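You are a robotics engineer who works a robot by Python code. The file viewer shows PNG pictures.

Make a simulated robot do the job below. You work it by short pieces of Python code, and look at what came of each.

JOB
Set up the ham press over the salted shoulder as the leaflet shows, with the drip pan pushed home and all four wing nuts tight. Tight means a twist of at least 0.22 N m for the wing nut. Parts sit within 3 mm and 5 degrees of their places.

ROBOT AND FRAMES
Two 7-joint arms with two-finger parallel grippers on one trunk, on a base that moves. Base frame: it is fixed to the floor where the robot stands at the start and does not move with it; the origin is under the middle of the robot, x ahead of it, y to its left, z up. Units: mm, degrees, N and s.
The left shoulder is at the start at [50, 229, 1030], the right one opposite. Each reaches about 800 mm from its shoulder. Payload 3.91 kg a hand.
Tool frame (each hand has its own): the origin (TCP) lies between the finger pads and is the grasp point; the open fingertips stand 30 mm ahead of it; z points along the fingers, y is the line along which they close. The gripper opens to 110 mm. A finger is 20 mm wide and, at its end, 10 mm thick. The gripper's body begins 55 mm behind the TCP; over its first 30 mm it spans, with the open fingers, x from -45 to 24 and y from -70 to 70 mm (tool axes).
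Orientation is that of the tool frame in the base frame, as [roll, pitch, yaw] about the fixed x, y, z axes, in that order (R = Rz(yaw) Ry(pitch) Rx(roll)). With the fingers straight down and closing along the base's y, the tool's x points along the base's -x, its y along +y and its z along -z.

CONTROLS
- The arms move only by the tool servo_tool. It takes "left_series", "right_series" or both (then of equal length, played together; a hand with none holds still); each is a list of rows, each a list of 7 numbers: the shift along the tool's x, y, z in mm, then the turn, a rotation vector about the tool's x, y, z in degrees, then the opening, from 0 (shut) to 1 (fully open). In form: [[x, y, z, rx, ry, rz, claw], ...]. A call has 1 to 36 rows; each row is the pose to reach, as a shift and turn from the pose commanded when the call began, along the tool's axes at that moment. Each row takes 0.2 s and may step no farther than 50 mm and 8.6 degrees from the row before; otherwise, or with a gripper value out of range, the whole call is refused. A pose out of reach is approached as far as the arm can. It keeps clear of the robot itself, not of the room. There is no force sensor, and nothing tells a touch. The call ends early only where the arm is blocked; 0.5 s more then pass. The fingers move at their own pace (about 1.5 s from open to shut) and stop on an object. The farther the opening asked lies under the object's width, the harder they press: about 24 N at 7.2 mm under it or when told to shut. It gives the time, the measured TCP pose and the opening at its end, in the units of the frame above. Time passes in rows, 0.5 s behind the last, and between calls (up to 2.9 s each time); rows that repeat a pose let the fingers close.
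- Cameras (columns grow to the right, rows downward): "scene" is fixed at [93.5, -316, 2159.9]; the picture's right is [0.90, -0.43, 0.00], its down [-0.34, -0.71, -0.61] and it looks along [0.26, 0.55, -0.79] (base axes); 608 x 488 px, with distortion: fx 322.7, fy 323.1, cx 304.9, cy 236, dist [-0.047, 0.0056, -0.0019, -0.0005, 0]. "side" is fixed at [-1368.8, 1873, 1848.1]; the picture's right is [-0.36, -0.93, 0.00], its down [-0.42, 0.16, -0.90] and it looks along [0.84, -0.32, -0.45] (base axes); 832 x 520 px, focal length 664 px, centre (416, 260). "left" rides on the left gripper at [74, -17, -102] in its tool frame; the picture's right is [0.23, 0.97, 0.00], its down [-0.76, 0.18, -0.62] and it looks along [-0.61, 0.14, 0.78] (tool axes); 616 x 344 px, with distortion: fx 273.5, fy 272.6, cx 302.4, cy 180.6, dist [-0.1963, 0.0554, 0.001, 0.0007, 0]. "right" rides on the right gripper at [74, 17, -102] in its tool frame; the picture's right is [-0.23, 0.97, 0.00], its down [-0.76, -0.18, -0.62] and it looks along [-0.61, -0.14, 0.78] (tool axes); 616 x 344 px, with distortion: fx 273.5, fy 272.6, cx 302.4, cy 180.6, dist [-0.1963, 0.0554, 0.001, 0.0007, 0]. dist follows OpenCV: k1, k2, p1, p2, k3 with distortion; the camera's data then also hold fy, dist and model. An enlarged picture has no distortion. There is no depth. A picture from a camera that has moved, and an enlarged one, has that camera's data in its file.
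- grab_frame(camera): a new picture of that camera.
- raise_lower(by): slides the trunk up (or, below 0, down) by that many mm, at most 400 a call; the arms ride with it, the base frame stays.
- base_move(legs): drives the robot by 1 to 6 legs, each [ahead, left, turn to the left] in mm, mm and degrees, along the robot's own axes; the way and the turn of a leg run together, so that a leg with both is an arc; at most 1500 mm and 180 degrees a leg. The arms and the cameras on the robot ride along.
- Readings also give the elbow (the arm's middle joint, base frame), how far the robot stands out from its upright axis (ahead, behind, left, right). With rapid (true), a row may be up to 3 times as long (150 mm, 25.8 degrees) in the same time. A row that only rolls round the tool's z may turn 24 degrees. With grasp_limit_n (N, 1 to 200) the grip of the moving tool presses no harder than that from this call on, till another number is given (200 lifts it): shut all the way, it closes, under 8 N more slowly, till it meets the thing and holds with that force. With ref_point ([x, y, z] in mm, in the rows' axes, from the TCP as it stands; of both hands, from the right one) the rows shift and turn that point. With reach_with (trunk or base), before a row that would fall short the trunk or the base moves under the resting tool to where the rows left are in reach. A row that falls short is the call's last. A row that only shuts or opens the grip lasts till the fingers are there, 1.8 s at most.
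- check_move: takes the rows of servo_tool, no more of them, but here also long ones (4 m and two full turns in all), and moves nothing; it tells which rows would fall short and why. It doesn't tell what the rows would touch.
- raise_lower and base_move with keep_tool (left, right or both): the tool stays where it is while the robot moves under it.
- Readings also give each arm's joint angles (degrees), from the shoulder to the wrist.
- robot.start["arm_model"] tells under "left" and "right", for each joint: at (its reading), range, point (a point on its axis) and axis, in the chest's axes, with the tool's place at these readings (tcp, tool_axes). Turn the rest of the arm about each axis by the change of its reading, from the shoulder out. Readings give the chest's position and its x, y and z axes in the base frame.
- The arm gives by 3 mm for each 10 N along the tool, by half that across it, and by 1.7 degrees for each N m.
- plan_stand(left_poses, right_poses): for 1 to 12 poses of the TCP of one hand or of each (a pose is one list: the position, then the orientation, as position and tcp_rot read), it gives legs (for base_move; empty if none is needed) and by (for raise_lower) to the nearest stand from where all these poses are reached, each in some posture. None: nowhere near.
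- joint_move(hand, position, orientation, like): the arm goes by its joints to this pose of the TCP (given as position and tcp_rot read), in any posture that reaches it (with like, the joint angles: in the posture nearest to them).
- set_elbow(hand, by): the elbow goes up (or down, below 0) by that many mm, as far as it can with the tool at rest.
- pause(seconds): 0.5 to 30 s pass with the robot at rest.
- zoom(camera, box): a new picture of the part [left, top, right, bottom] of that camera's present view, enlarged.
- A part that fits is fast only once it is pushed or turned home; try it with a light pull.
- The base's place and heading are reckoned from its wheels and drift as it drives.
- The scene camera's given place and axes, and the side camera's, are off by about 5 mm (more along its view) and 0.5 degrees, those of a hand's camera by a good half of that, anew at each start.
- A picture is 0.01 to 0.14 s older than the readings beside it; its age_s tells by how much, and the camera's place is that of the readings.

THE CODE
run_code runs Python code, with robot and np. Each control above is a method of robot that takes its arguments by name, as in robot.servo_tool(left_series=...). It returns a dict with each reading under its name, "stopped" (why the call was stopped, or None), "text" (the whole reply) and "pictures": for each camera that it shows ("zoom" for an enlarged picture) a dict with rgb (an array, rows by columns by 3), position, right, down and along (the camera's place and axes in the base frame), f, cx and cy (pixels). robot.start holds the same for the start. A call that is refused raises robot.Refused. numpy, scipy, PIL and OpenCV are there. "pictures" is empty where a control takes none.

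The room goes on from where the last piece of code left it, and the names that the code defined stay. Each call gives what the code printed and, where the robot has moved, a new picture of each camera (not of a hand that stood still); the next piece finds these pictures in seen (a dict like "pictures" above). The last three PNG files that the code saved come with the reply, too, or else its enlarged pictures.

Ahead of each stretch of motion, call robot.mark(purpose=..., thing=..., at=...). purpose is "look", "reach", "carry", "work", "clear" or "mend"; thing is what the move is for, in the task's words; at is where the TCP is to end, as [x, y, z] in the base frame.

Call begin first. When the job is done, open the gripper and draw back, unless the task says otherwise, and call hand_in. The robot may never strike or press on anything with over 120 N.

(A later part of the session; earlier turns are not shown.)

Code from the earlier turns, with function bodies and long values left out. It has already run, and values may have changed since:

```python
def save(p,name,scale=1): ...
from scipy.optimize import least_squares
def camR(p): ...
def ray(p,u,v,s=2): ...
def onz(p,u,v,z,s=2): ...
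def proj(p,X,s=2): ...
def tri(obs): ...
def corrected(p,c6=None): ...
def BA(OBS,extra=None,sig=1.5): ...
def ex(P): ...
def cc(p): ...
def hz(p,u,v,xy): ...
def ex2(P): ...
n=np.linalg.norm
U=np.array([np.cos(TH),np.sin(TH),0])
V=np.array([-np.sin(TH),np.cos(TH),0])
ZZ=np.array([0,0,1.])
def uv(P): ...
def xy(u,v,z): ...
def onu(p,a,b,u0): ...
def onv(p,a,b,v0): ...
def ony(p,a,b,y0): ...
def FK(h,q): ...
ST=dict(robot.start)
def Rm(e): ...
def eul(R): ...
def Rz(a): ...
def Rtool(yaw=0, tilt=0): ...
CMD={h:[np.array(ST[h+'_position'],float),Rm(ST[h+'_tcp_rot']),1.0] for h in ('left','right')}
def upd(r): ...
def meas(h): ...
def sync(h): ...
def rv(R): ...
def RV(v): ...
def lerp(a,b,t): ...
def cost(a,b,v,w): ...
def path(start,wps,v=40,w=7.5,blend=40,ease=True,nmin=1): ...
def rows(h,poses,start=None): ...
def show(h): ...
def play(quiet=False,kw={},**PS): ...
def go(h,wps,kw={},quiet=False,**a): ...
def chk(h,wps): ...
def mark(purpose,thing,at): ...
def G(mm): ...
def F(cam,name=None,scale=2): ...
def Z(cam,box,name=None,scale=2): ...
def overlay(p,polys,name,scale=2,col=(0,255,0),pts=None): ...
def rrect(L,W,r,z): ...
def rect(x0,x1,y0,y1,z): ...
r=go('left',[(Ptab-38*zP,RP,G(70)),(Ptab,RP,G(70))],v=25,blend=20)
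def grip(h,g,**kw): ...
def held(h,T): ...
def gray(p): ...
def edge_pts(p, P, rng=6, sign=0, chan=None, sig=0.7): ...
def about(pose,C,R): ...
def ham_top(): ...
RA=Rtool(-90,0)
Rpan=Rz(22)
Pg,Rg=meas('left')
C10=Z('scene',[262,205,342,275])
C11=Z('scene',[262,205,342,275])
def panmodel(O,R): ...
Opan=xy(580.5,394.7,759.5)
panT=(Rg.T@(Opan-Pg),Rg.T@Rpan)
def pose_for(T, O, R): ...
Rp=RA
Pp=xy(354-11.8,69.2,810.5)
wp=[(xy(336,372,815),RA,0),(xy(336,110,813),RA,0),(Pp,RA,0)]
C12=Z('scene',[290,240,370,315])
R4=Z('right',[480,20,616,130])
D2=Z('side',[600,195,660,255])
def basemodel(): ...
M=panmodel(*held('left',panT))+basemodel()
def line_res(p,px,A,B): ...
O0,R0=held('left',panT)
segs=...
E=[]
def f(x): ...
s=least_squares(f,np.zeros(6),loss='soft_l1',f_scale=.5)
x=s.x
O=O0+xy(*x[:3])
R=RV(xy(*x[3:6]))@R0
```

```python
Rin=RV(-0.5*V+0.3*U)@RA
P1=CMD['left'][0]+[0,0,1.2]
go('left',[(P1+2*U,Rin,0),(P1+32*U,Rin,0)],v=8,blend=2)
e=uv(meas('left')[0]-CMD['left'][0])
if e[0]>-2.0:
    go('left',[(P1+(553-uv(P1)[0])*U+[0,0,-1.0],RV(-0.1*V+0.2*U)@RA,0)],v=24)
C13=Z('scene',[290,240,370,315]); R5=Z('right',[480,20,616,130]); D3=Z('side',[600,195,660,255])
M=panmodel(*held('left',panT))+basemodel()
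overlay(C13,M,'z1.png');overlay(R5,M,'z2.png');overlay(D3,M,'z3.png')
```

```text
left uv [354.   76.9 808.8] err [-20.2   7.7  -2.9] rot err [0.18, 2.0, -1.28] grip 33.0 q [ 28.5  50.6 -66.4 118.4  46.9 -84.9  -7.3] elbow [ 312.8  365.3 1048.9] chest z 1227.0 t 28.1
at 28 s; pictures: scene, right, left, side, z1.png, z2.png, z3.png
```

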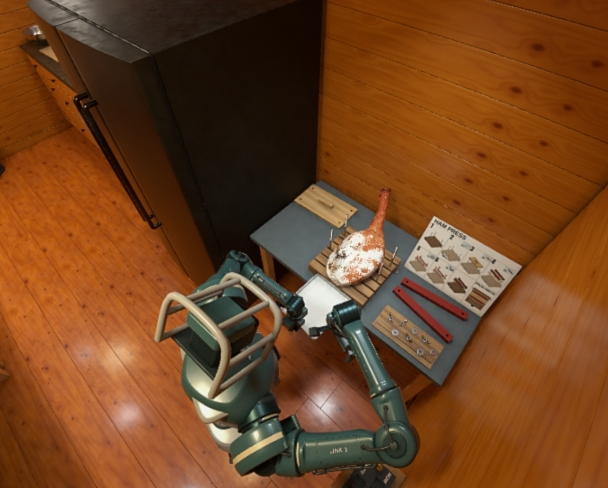

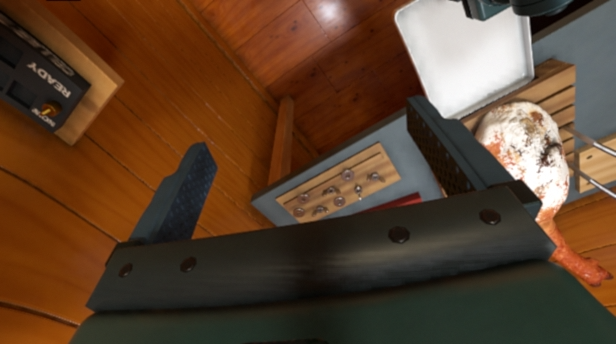

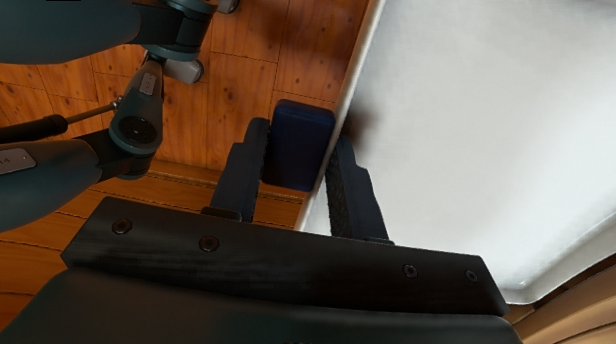

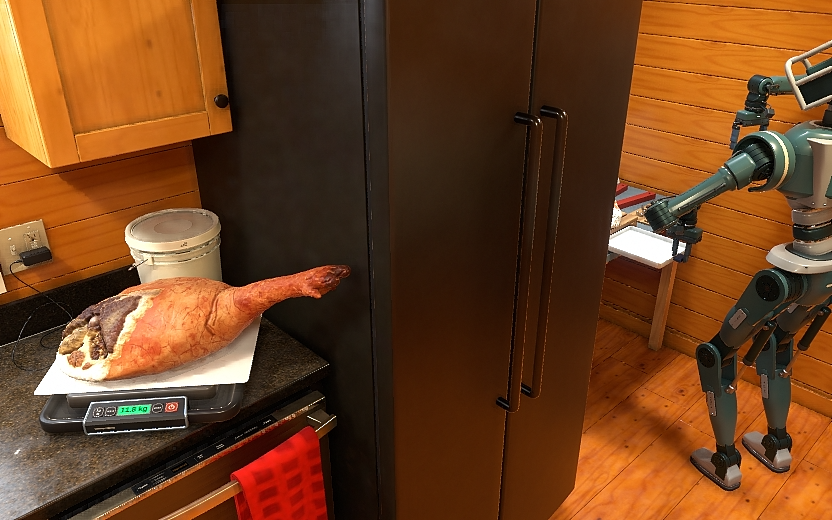

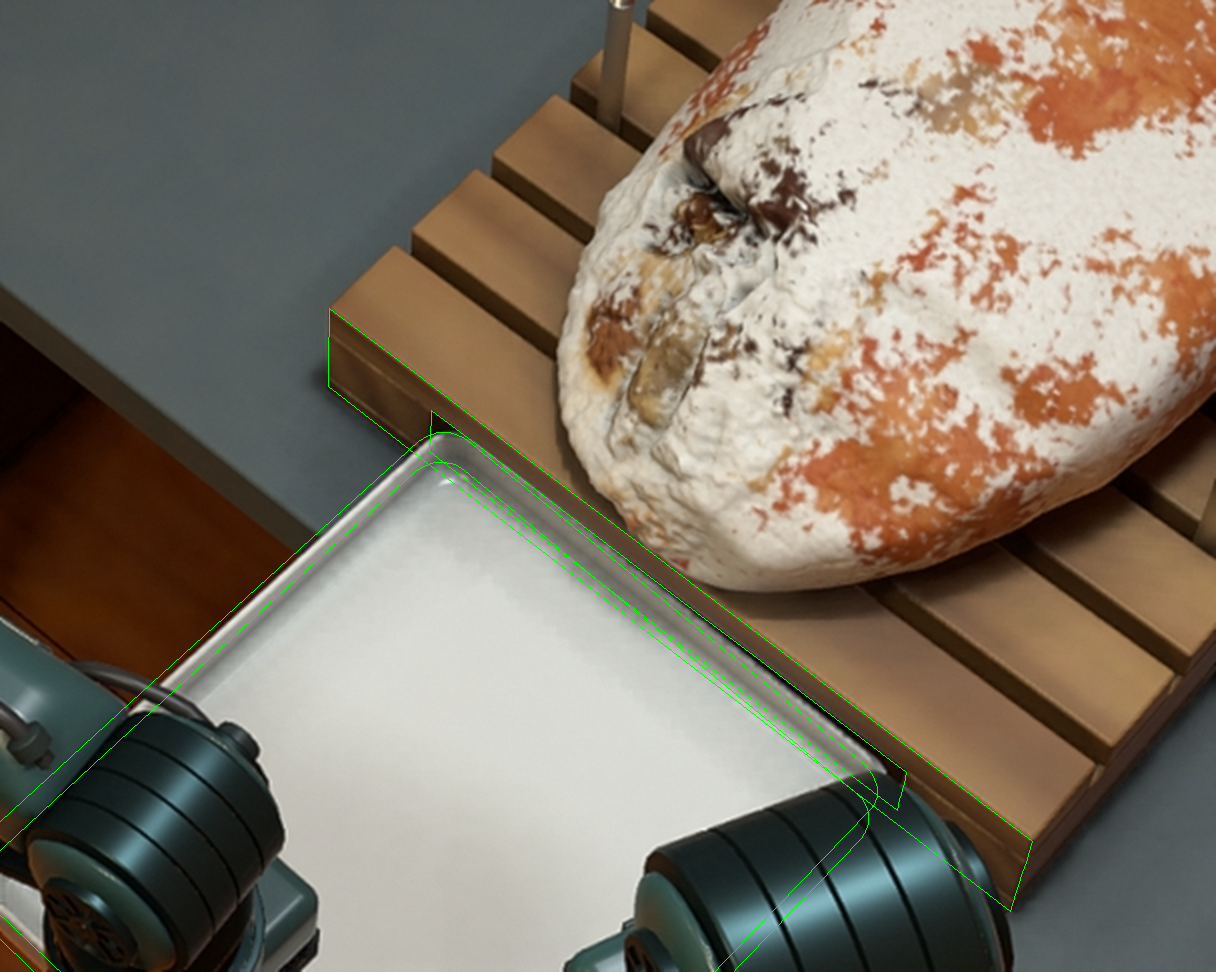

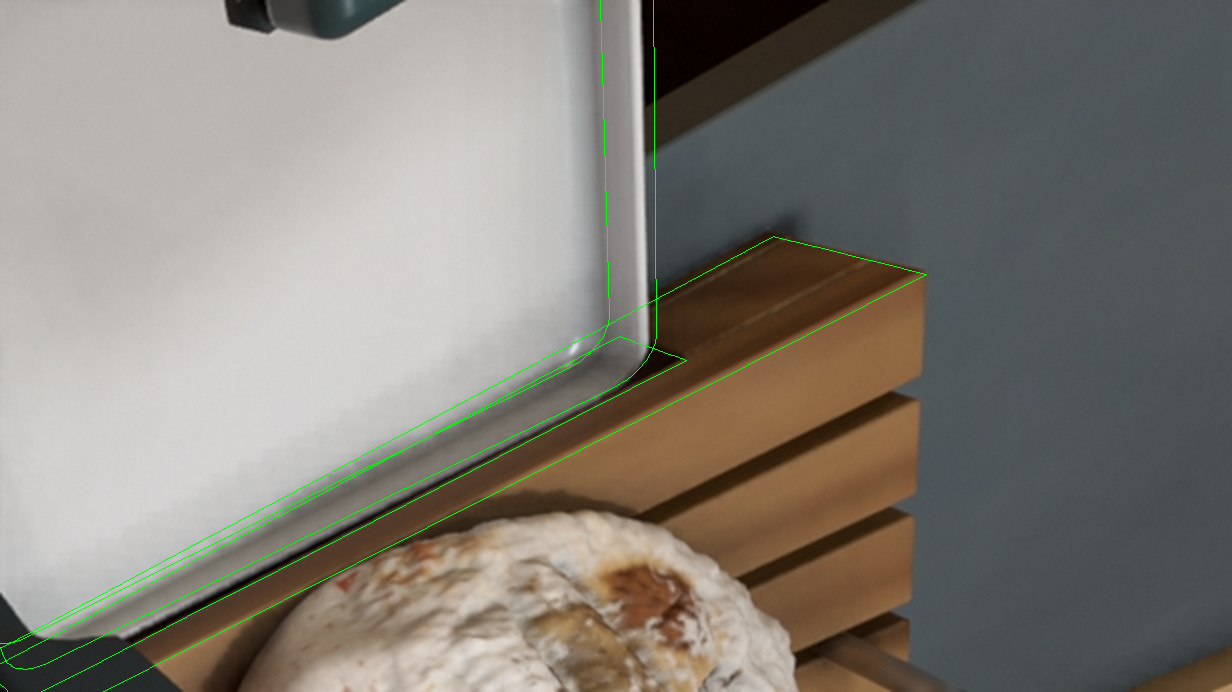

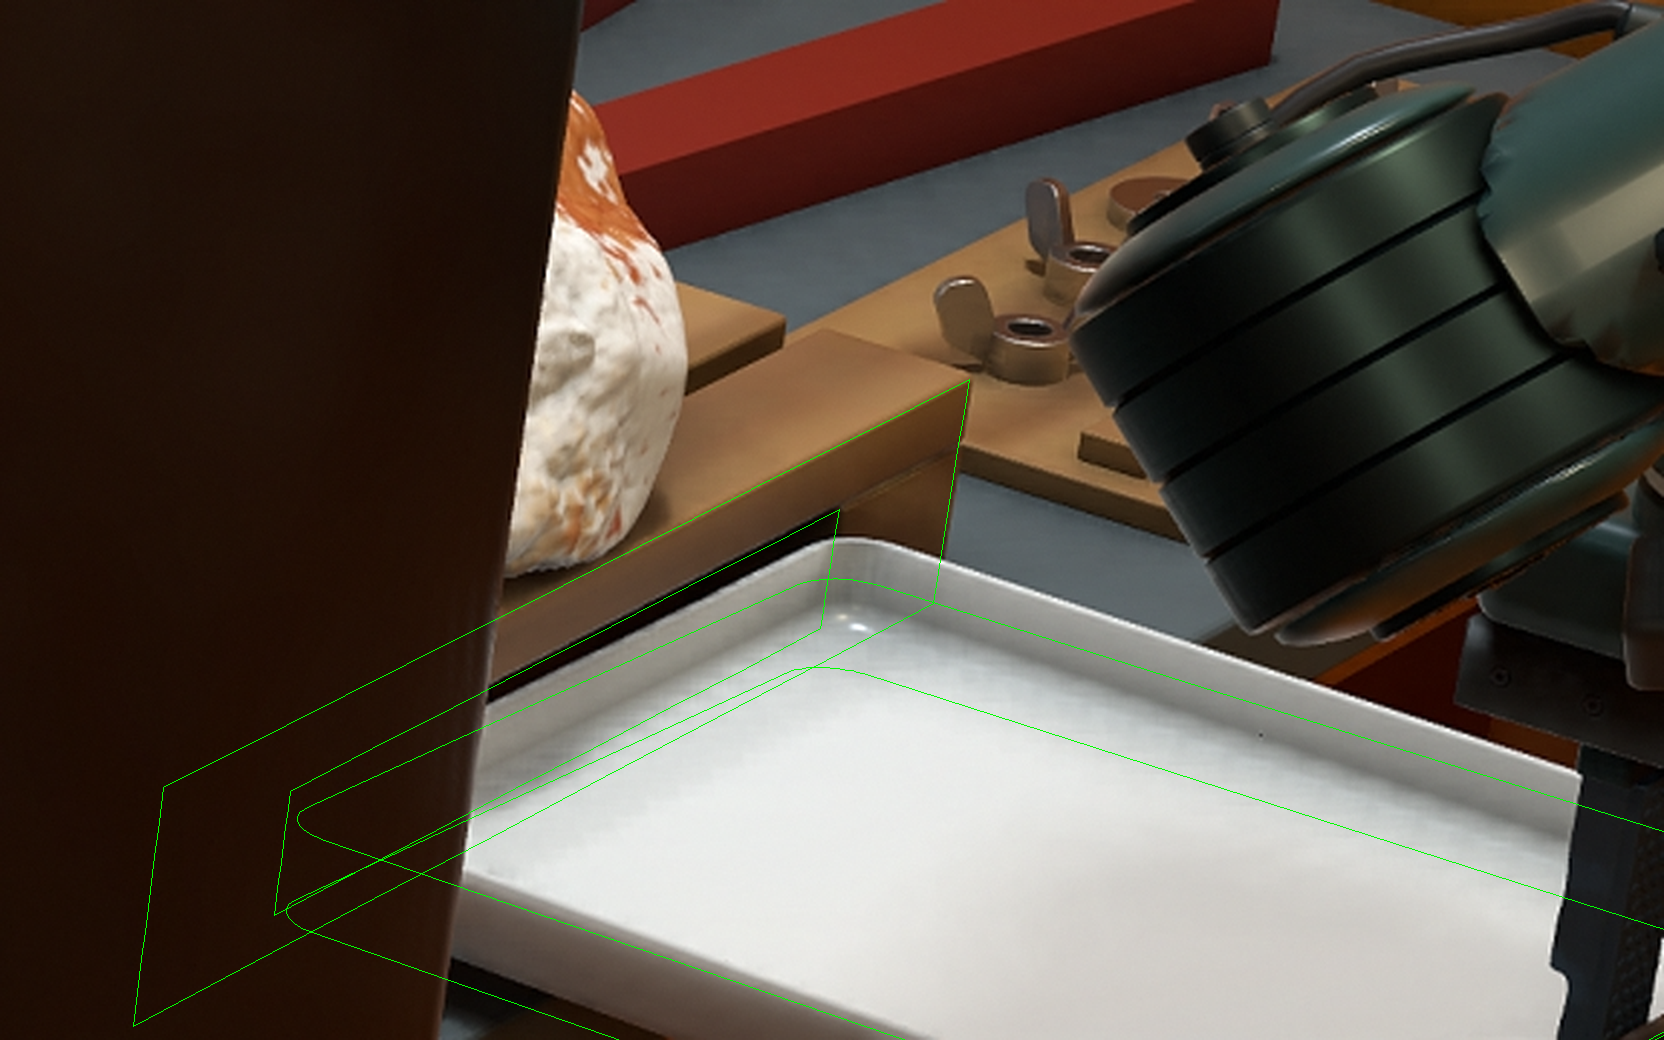

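```python
def fitpan(views,O0,R0,rng=12):
    for it in range(2):
        E=[]
        for p,k in views:
            A,B=[O0+R0@np.array(a,float) for a in segs[k]]; best=None
            for sg in (1,-1):
                e=edge_pts(p,np.linspace(A,B,12),rng=rng if it==0 else 3,sign=sg)
                if best is None or e[:,2].mean()>best[:,2].mean(): best=e
            E.append((p,k,best[:,:2]))
        def f(x):
            O=O0+xy(*x[:3]); R=RV(xy(*x[3:6]))@R0
            return np.concatenate([line_res(p,e,*[O+R@np.array(a,float) for a in segs[k]]) for p,k,e in E]+[x[:3]/8,x[3:]/1.5])
        s=least_squares(f,np.zeros(6),loss='soft_l1',f_scale=.5); x=s.x; O0=O0+xy(*x[:3]); R0=RV(xy(*x[3:6]))@R0
    print('res',np.abs(s.fun).mean())
    for a in ((260,110,22),(260,-110,22),(0,0,22)): print(a,uv(O0+R0@np.array(a,float)))
    return O0,R0
O1,R1_=held('left',panT); R1_=RV(-1.9*V)@R1_
O1,R1_=fitpan(((C13,'leftS'),(R5,'leftS'),(D3,'right'),(D3,'farR')),O1,R1_)
Ra=Z('right',[515,60,565,100]); Da=Z('side',[620,212,645,238]); Ca=Z('scene',[305,262,335,288])
M=panmodel(O1,R1_)+basemodel()
save(Ra,'z1.png',2); save(Da,'z2.png',1.5); overlay(R5,M,'z3.png')
print(r['text'])
```

```text
res 0.19266678313057942
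(260, 110, 22) [629.2 180.9 788.7]
(260, -110, 22) [622.1 -38.9 795.8]
(0, 0, 22) [365.8  79.5 793.4]
clock: 8.5
left_position: [339.4, 693.2, 792.5]
left_tcp_rot: [-179.9, 29.9, -159.9]
left_grip_width: 70.0
left_joint angles: [3.2, 78.8, -46.7, 59.7, 120.6, -18.3, -25.2]
left_elbow: [67.4, 528.5, 1157.7]
right_position: [349.4, -47.2, 1188.5]
right_tcp_rot: [-180.0, 0.0, -180.0]
right_grip_width: 110.1
right_joint angles: [116.7, 25.5, -90.6, 110.7, -63.7, 91.6, -94.5]
right_elbow: [307.7, -345.8, 1357.4]
left joints allow a turn about the tool's z of: [150.0, -220.0]
trunk travel left (down, up): [-450.0, 53.0]
robot x, y, heading: [0.6, -0.7, -0.1]
stands out: [395.0, 295.0, 744.0, 398.0]
chest position: [1.0, -1.1, 1231.8]
chest axes: [[1.0, 0.0, 0.0], [0.0, 1.0, -0.0001], [0.0, 0.0001, 1.0]]
at 28 s; pictures: z1.png, z2.png, z3.png
```

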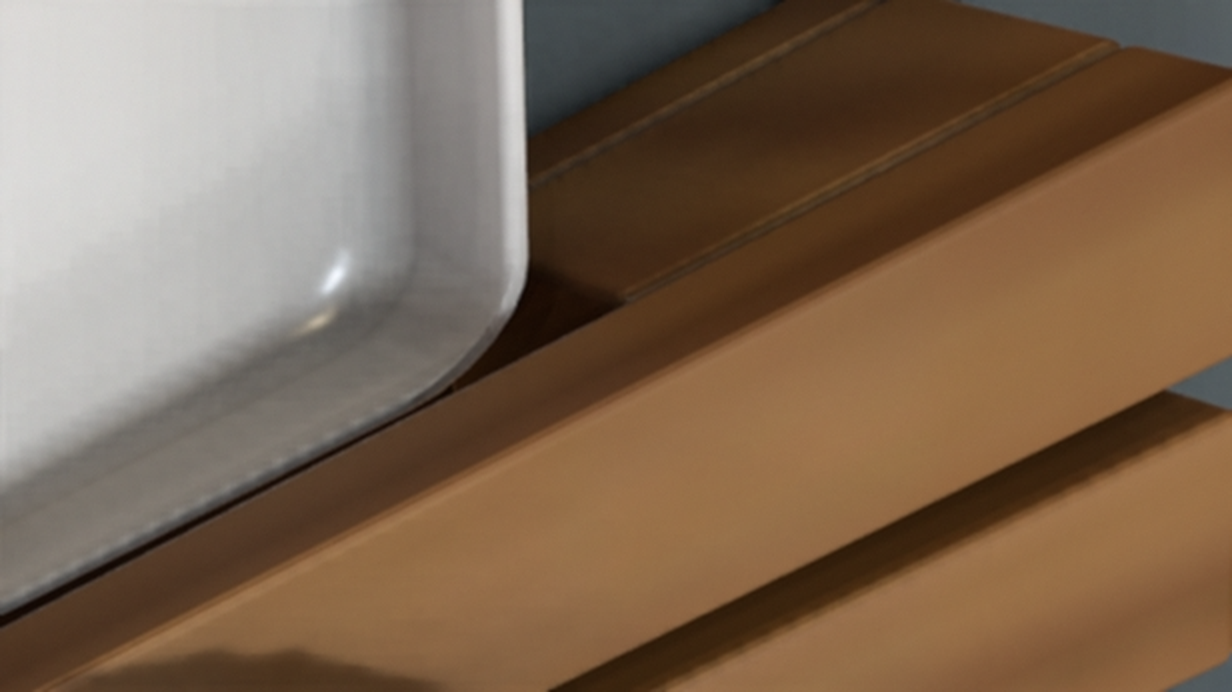

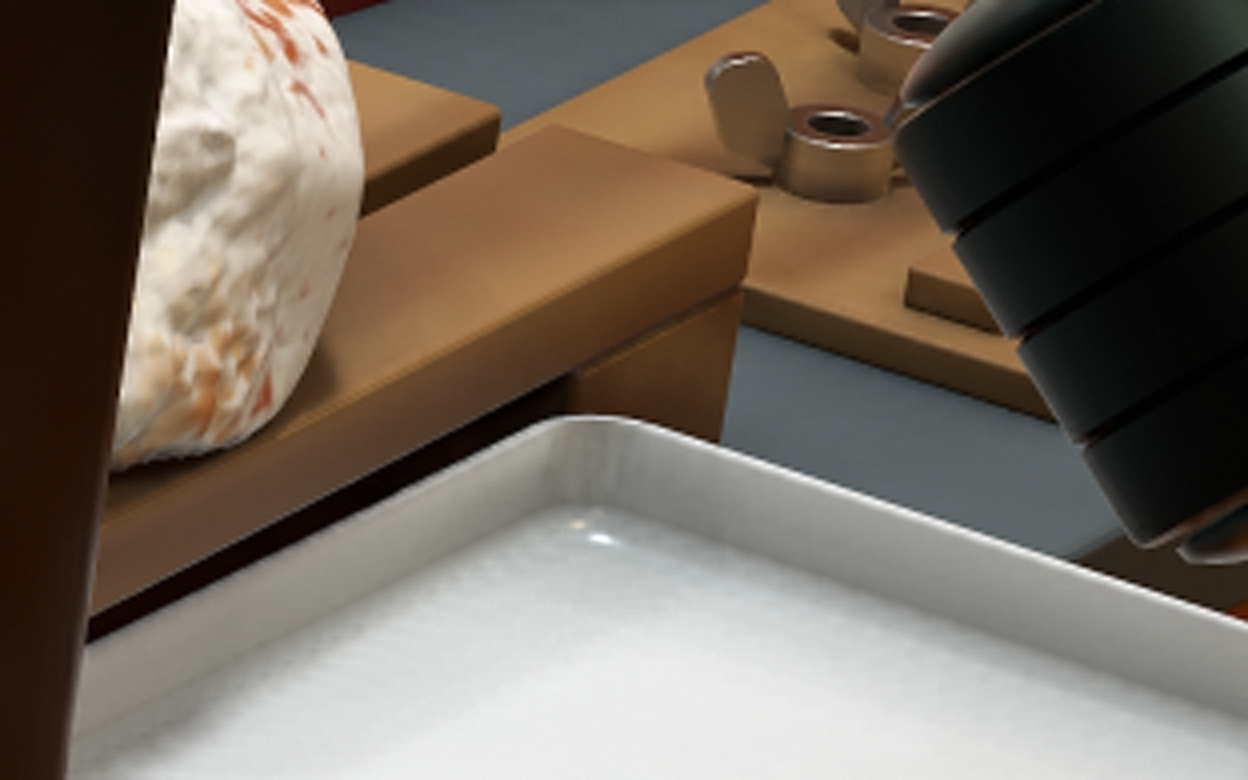

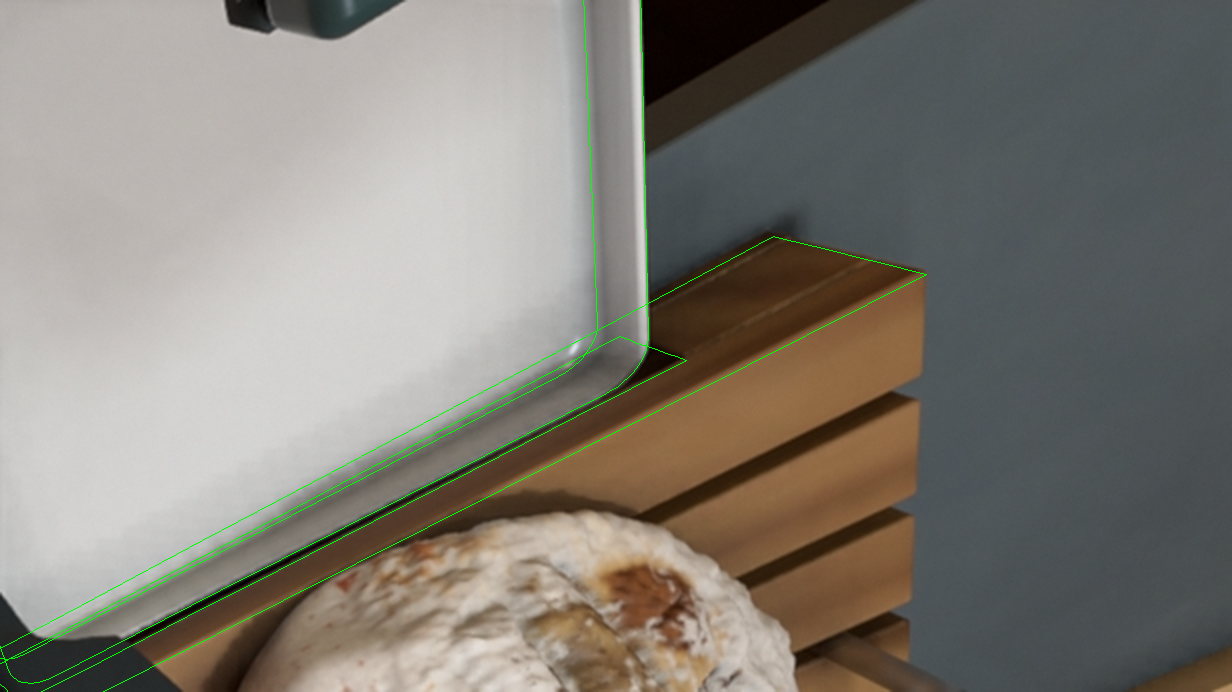

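```python
mark('mend','drip pan',xy(347,71.6,811.7))
go('left',[(xy(345.5,71.6,811.7),Rin,0)],v=14)
C14=Z('scene',[290,240,370,315]); R6=Z('right',[480,20,616,130]); D4=Z('side',[600,195,660,255]); L15=F('left')
O1,R1_=held('left',panT)
O1,R1_=fitpan(((C14,'leftS'),(C14,'far'),(R6,'leftS'),(R6,'far'),(D4,'right'),(D4,'farR')),O1,R1_,rng=14)
M=panmodel(O1,R1_)+basemodel()
overlay(L15,M,'z1.png');overlay(R6,M,'z2.png');overlay(D4,M,'z3.png')
```

```text
left uv [346.6  75.1 811. ] err [ 1.1  3.5 -0.7] rot err [0.04, -0.09, 0.1] grip 32.6 q [ 26.7  51.2 -66.5 121.4  43.2 -84.6  -3.3] elbow [ 314.5  367.3 1046.9] chest z 1227.6 t 29.3
res 0.26009785824249165
(260, 110, 22) [620.1 185.1 792.7]
(260, -110, 22) [618.6 -34.8 797.8]
(0, 0, 22) [359.4  77.1 796.2]
at 29 s; pictures: scene, right, left, side, z1.png, z2.png, z3.png
```

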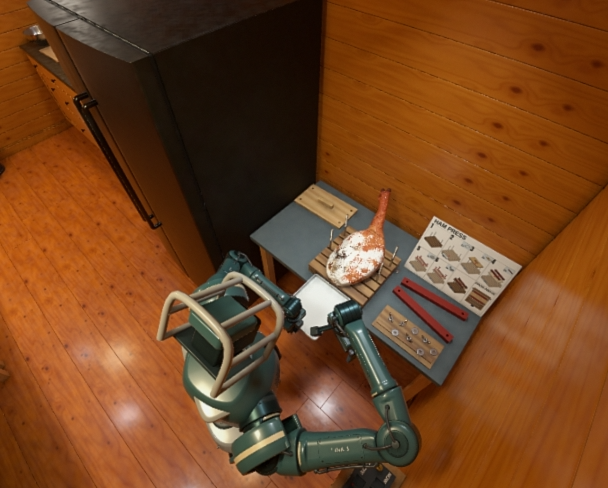

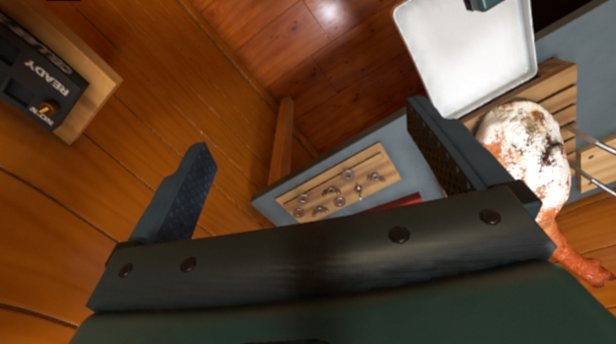

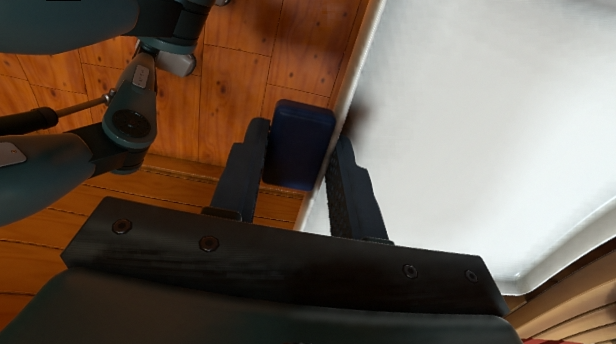

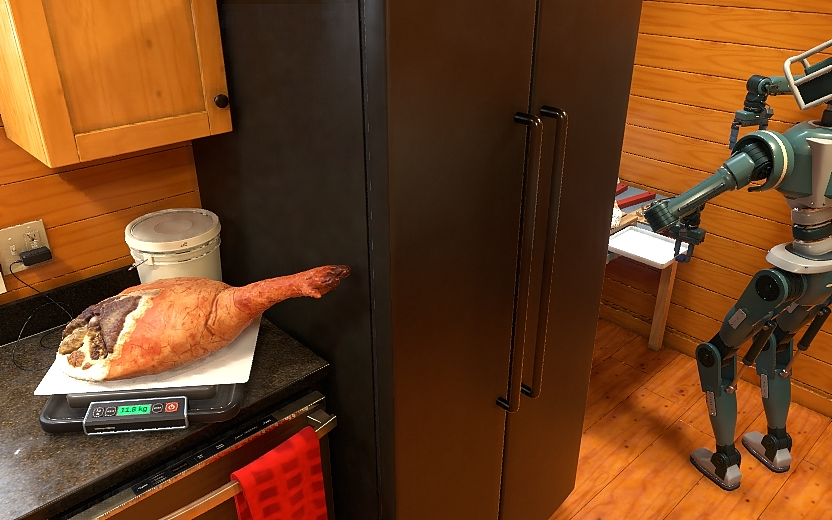

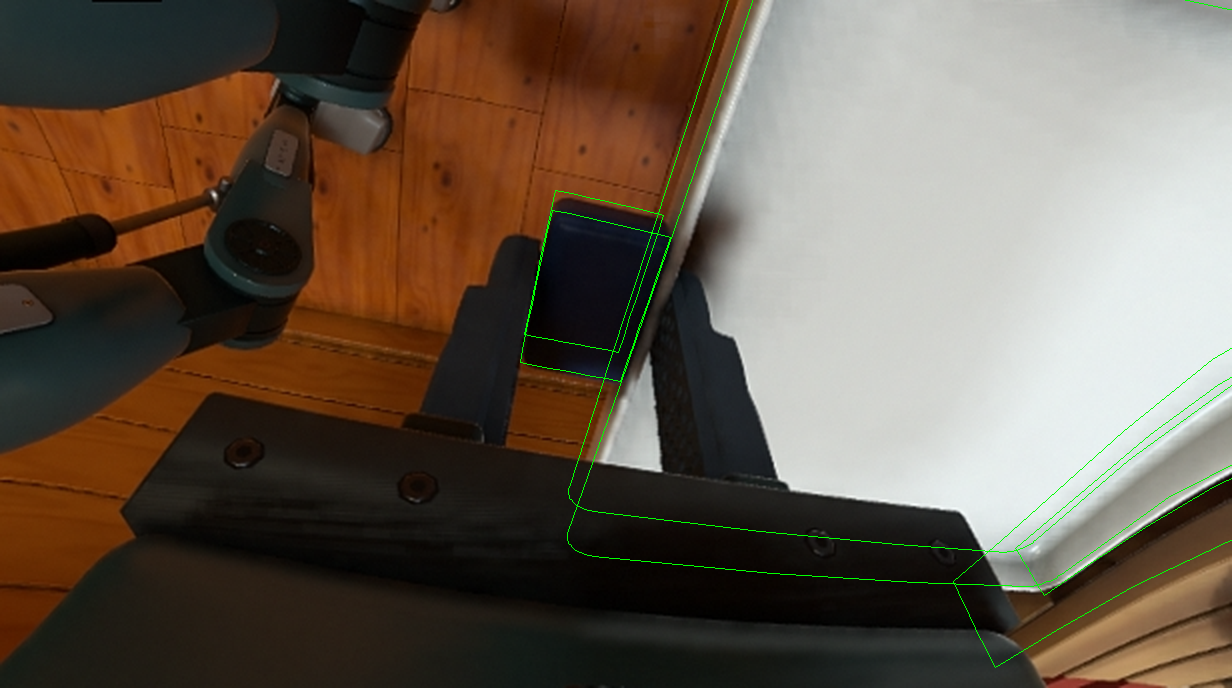

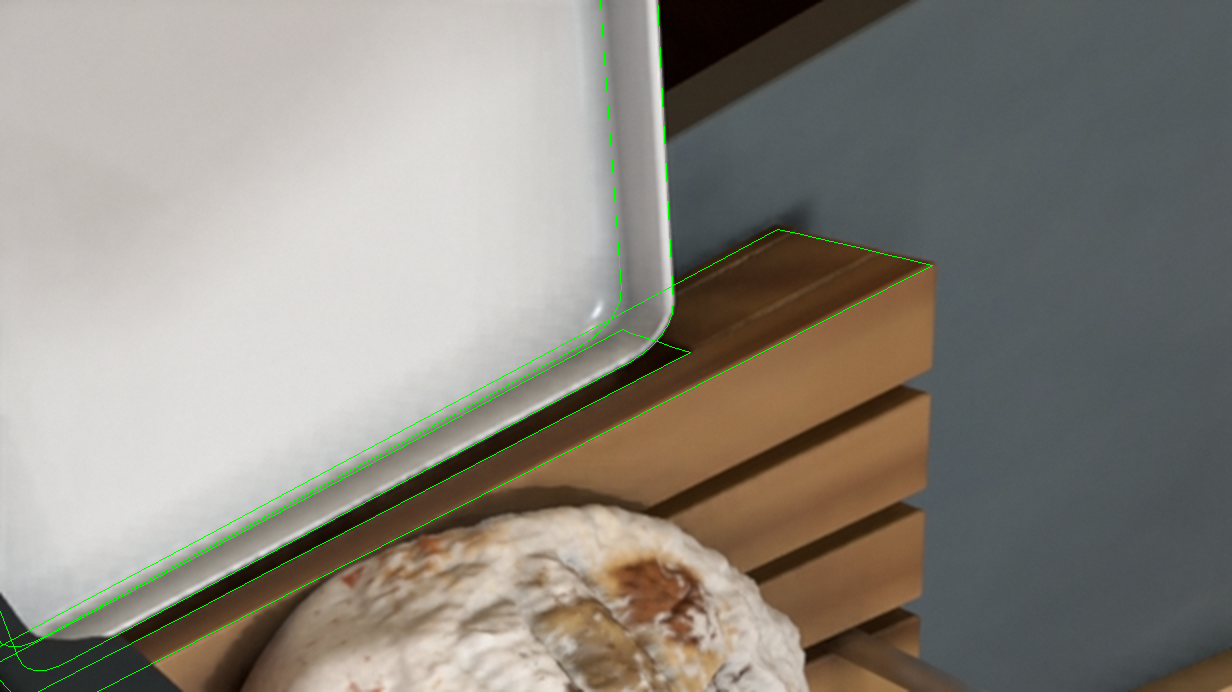

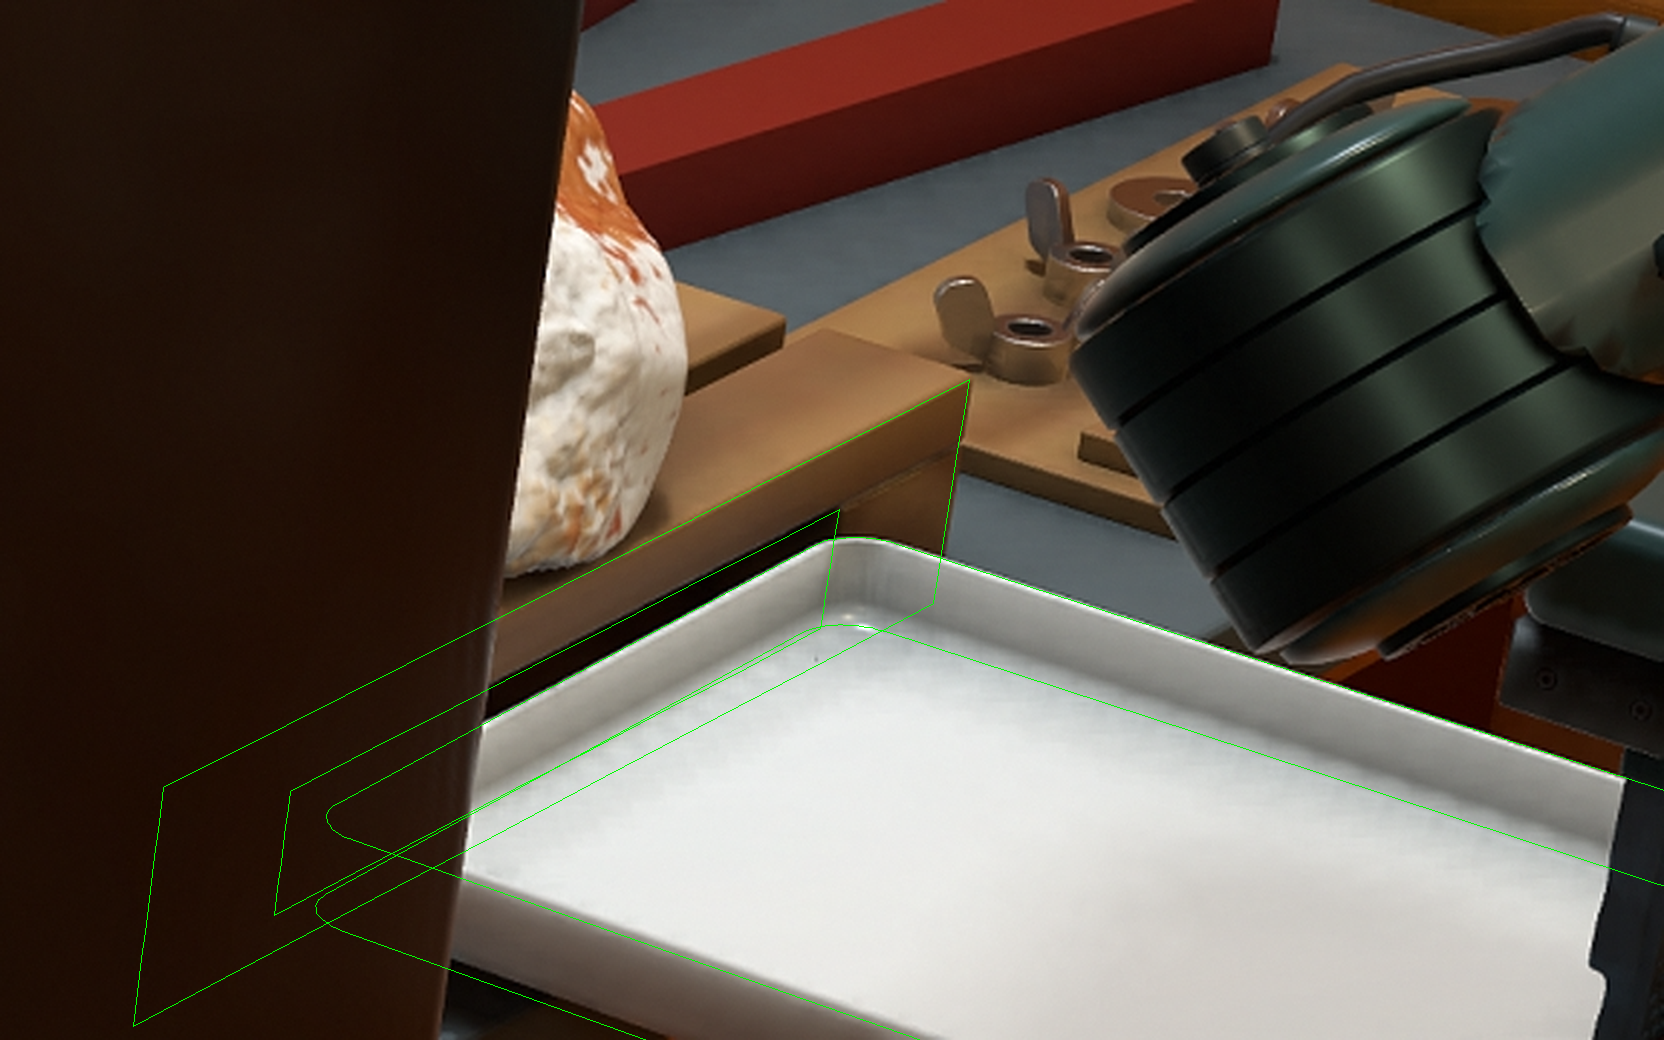

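```python
print(ST['robot x, y, heading'],ST['chest position'],ST['chest axes'])
CMD['left'][0]=meas('left')[0]
Rin=RV(0.5*U+0.15*ZZ)@Rin
P=CMD['left'][0]+xy(1.0,-2.4,-0.8)
go('left',[(P,Rin,0)],nmin=2)
C14=Z('scene',[290,240,370,315]); R6=Z('right',[480,20,616,130]); D4=Z('side',[600,195,660,255])
O1,R1_=fitpan(((C14,'leftS'),(C14,'far'),(R6,'leftS'),(R6,'far'),(D4,'right'),(D4,'farR')),O1,R1_,rng=8)
```

```text
[0.7, -0.7, -0.1] [-0.2, 0.6, 1227.6] [[1.0, -0.0001, -0.0003], [0.0001, 1.0, -0.0001], [0.0003, 0.0001, 1.0]]
left uv [348.   71.  811.1] err [ 0.5 -1.7  0.9] rot err [0.17, -0.15, 0.25] grip 32.6 q [ 27.1  50.3 -66.7 121.   43.1 -85.5  -3.2] elbow [ 314.9  365.6 1042.6] chest z 1227.6 t 30.2
res 0.31720901797871115
(260, 110, 22) [620.5 181.9 794.2]
(260, -110, 22) [619.3 -38.1 795.4]
(0, 0, 22) [359.9  73.2 796.5]
at 30 s; pictures: scene, side, 101_zoom.png, 102_zoom.png, 103_zoom.png
```

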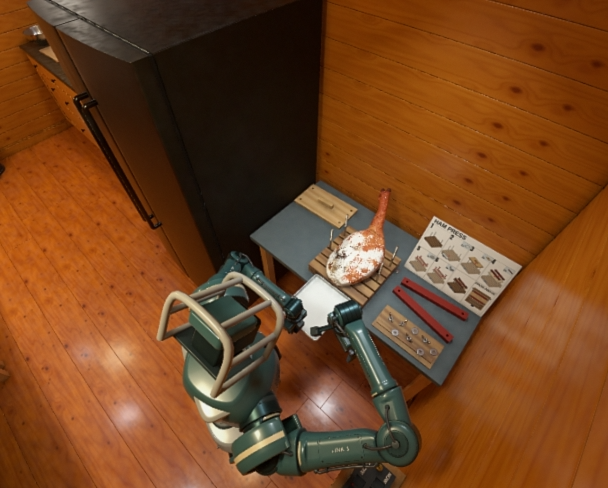

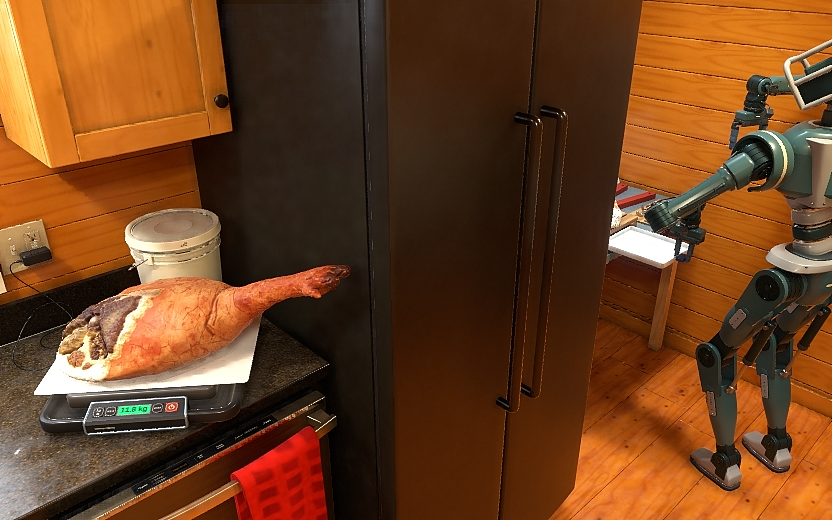

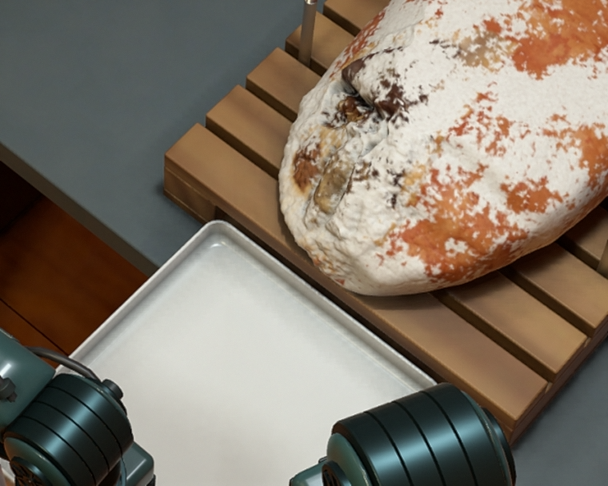

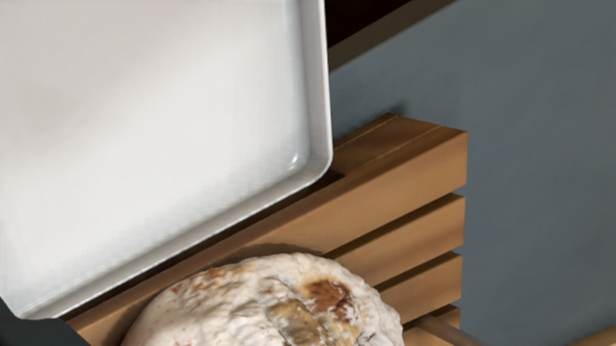

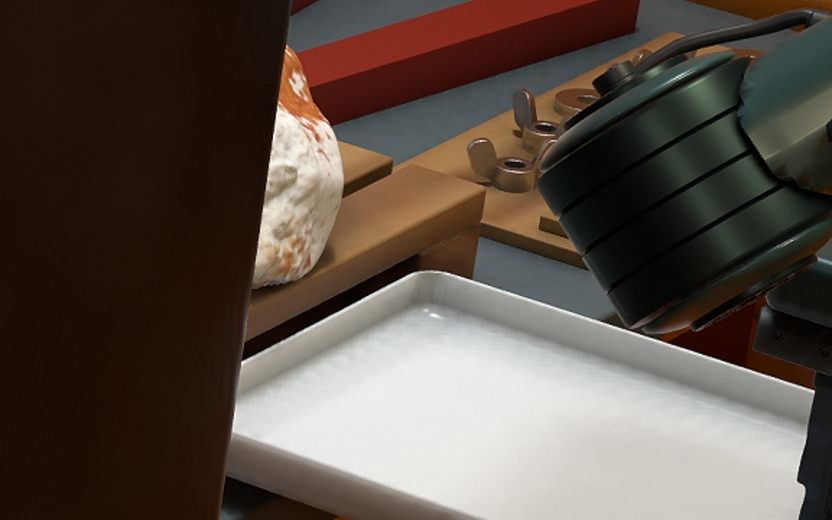

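```python
mark('carry','drip pan',xy(553,72.5,809))
P=CMD['left'][0]
play(left=[[P+xy(1.5,1.5,0),Rin,0],[P+xy(4,1.5,0),Rin,0],[P+xy(8,1.5,0),Rin,0],[P+xy(13,1.5,0),Rin,0]])
C14=Z('scene',[290,240,370,315]); R6=Z('right',[480,20,616,130]); D4=Z('side',[600,195,660,255])
O1,R1_=fitpan(((C14,'leftS'),(R6,'leftS'),(D4,'right'),(D4,'farR')),O1+10*U,R1_,rng=8)
```

```text
left uv [359.7  73.5 810.8] err [-0.9 -0.7  0.6] rot err [0.17, -0.15, 0.15] grip 32.6 q [ 28.   50.6 -65.9 119.3  44.7 -84.9  -5.1] elbow [ 316.4  362.5 1043.4] chest z 1227.6 t 31.5
res 0.16960421672603307
(260, 110, 22) [625.5 184.1 794. ]
(260, -110, 22) [623.8 -35.9 796.3]
(0, 0, 22) [364.7  76.  796.6]
at 32 s; pictures: scene, left, side, 106_zoom.png, 107_zoom.png, 108_zoom.png
```

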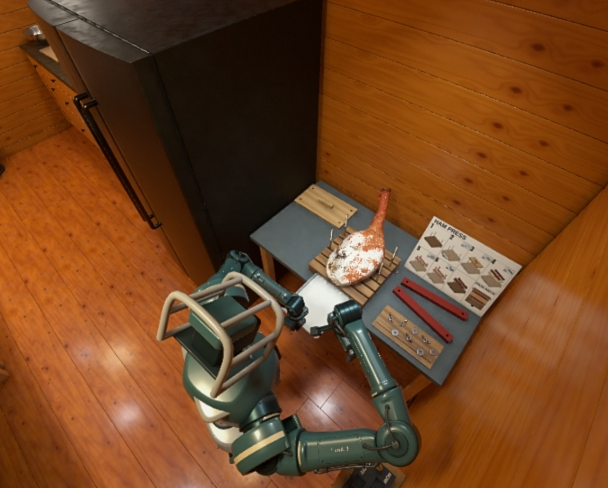

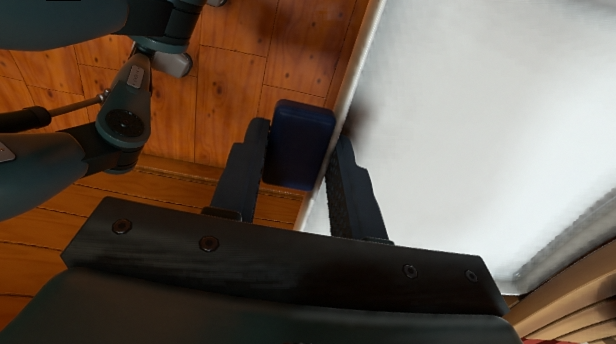

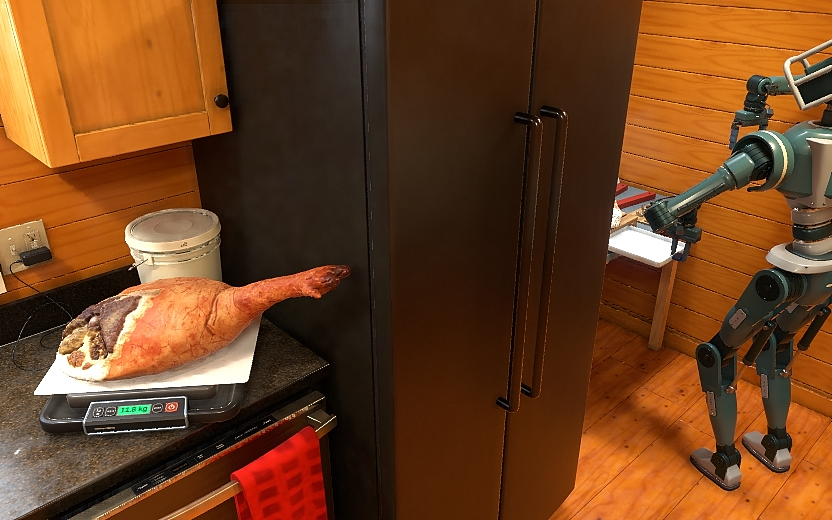

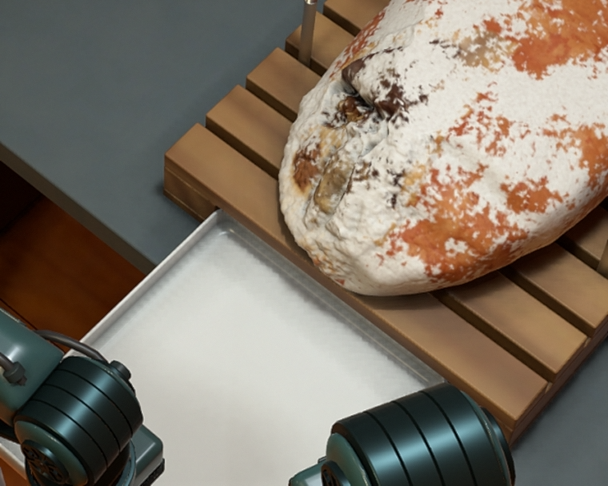

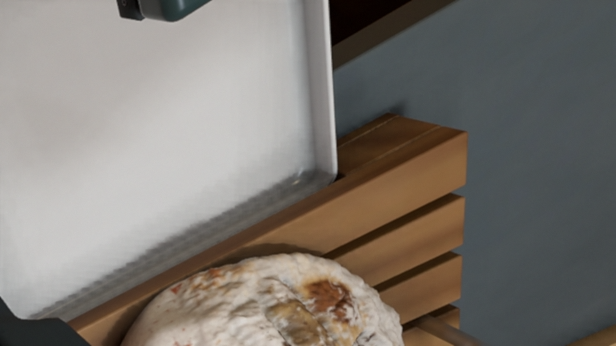

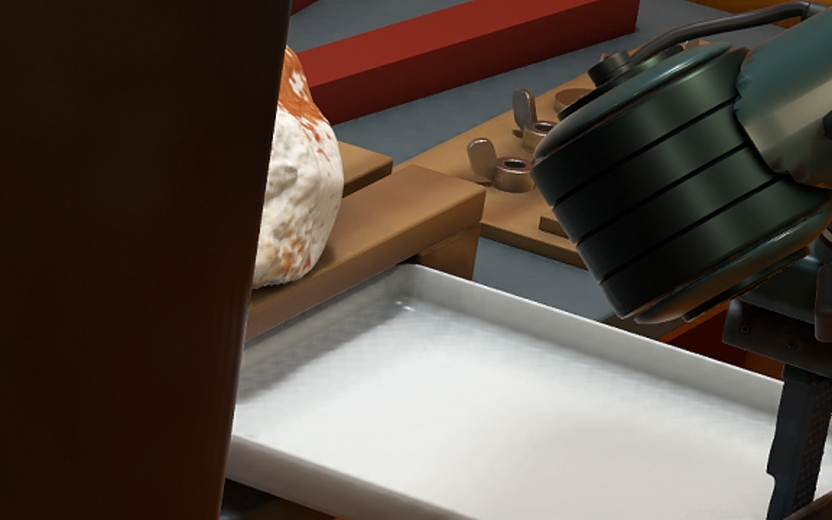

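```python
P=CMD['left'][0]; R2_=RV(0.25*ZZ)@Rin
go('left',[(P+xy(14,-0.5,0),Rin,0)],v=8,ease=False)
e=uv(meas('left')[0]-CMD['left'][0])
if e[0]>-3:
    R3_=RV(0.3*V)@R2_
    go('left',[(P+xy(90,-2.0,-1),R2_,0),(P+xy(192,-2.5,-1.8),R3_,0)],v=22)
C15=Z('scene',[290,240,370,315],'z1.png'); D5=Z('side',[600,195,660,255],'z2.png')
```

```text
left uv [374.4  70.5 811.5] err [-0.2 -3.2  1.3] rot err [-0.15, -0.17, 0.15] grip 32.6 q [ 29.3  50.1 -65.2 117.1  46.1 -84.8  -6.9] elbow [ 319.5  361.3 1045.3] chest z 1227.6 t 32.3
left uv [552.1  68.6 808.5] err [-0.5 -3.2  0.1] rot err [0.2, -0.24, -0.0] grip 32.6 q [ 43.9  40.1 -60.1  80.1  56.4 -81.7 -34.2] elbow [ 369.5  300.8 1055.8] chest z 1227.6 t 34.8
at 35 s; pictures: scene, left, side, z1.png, z2.png
```

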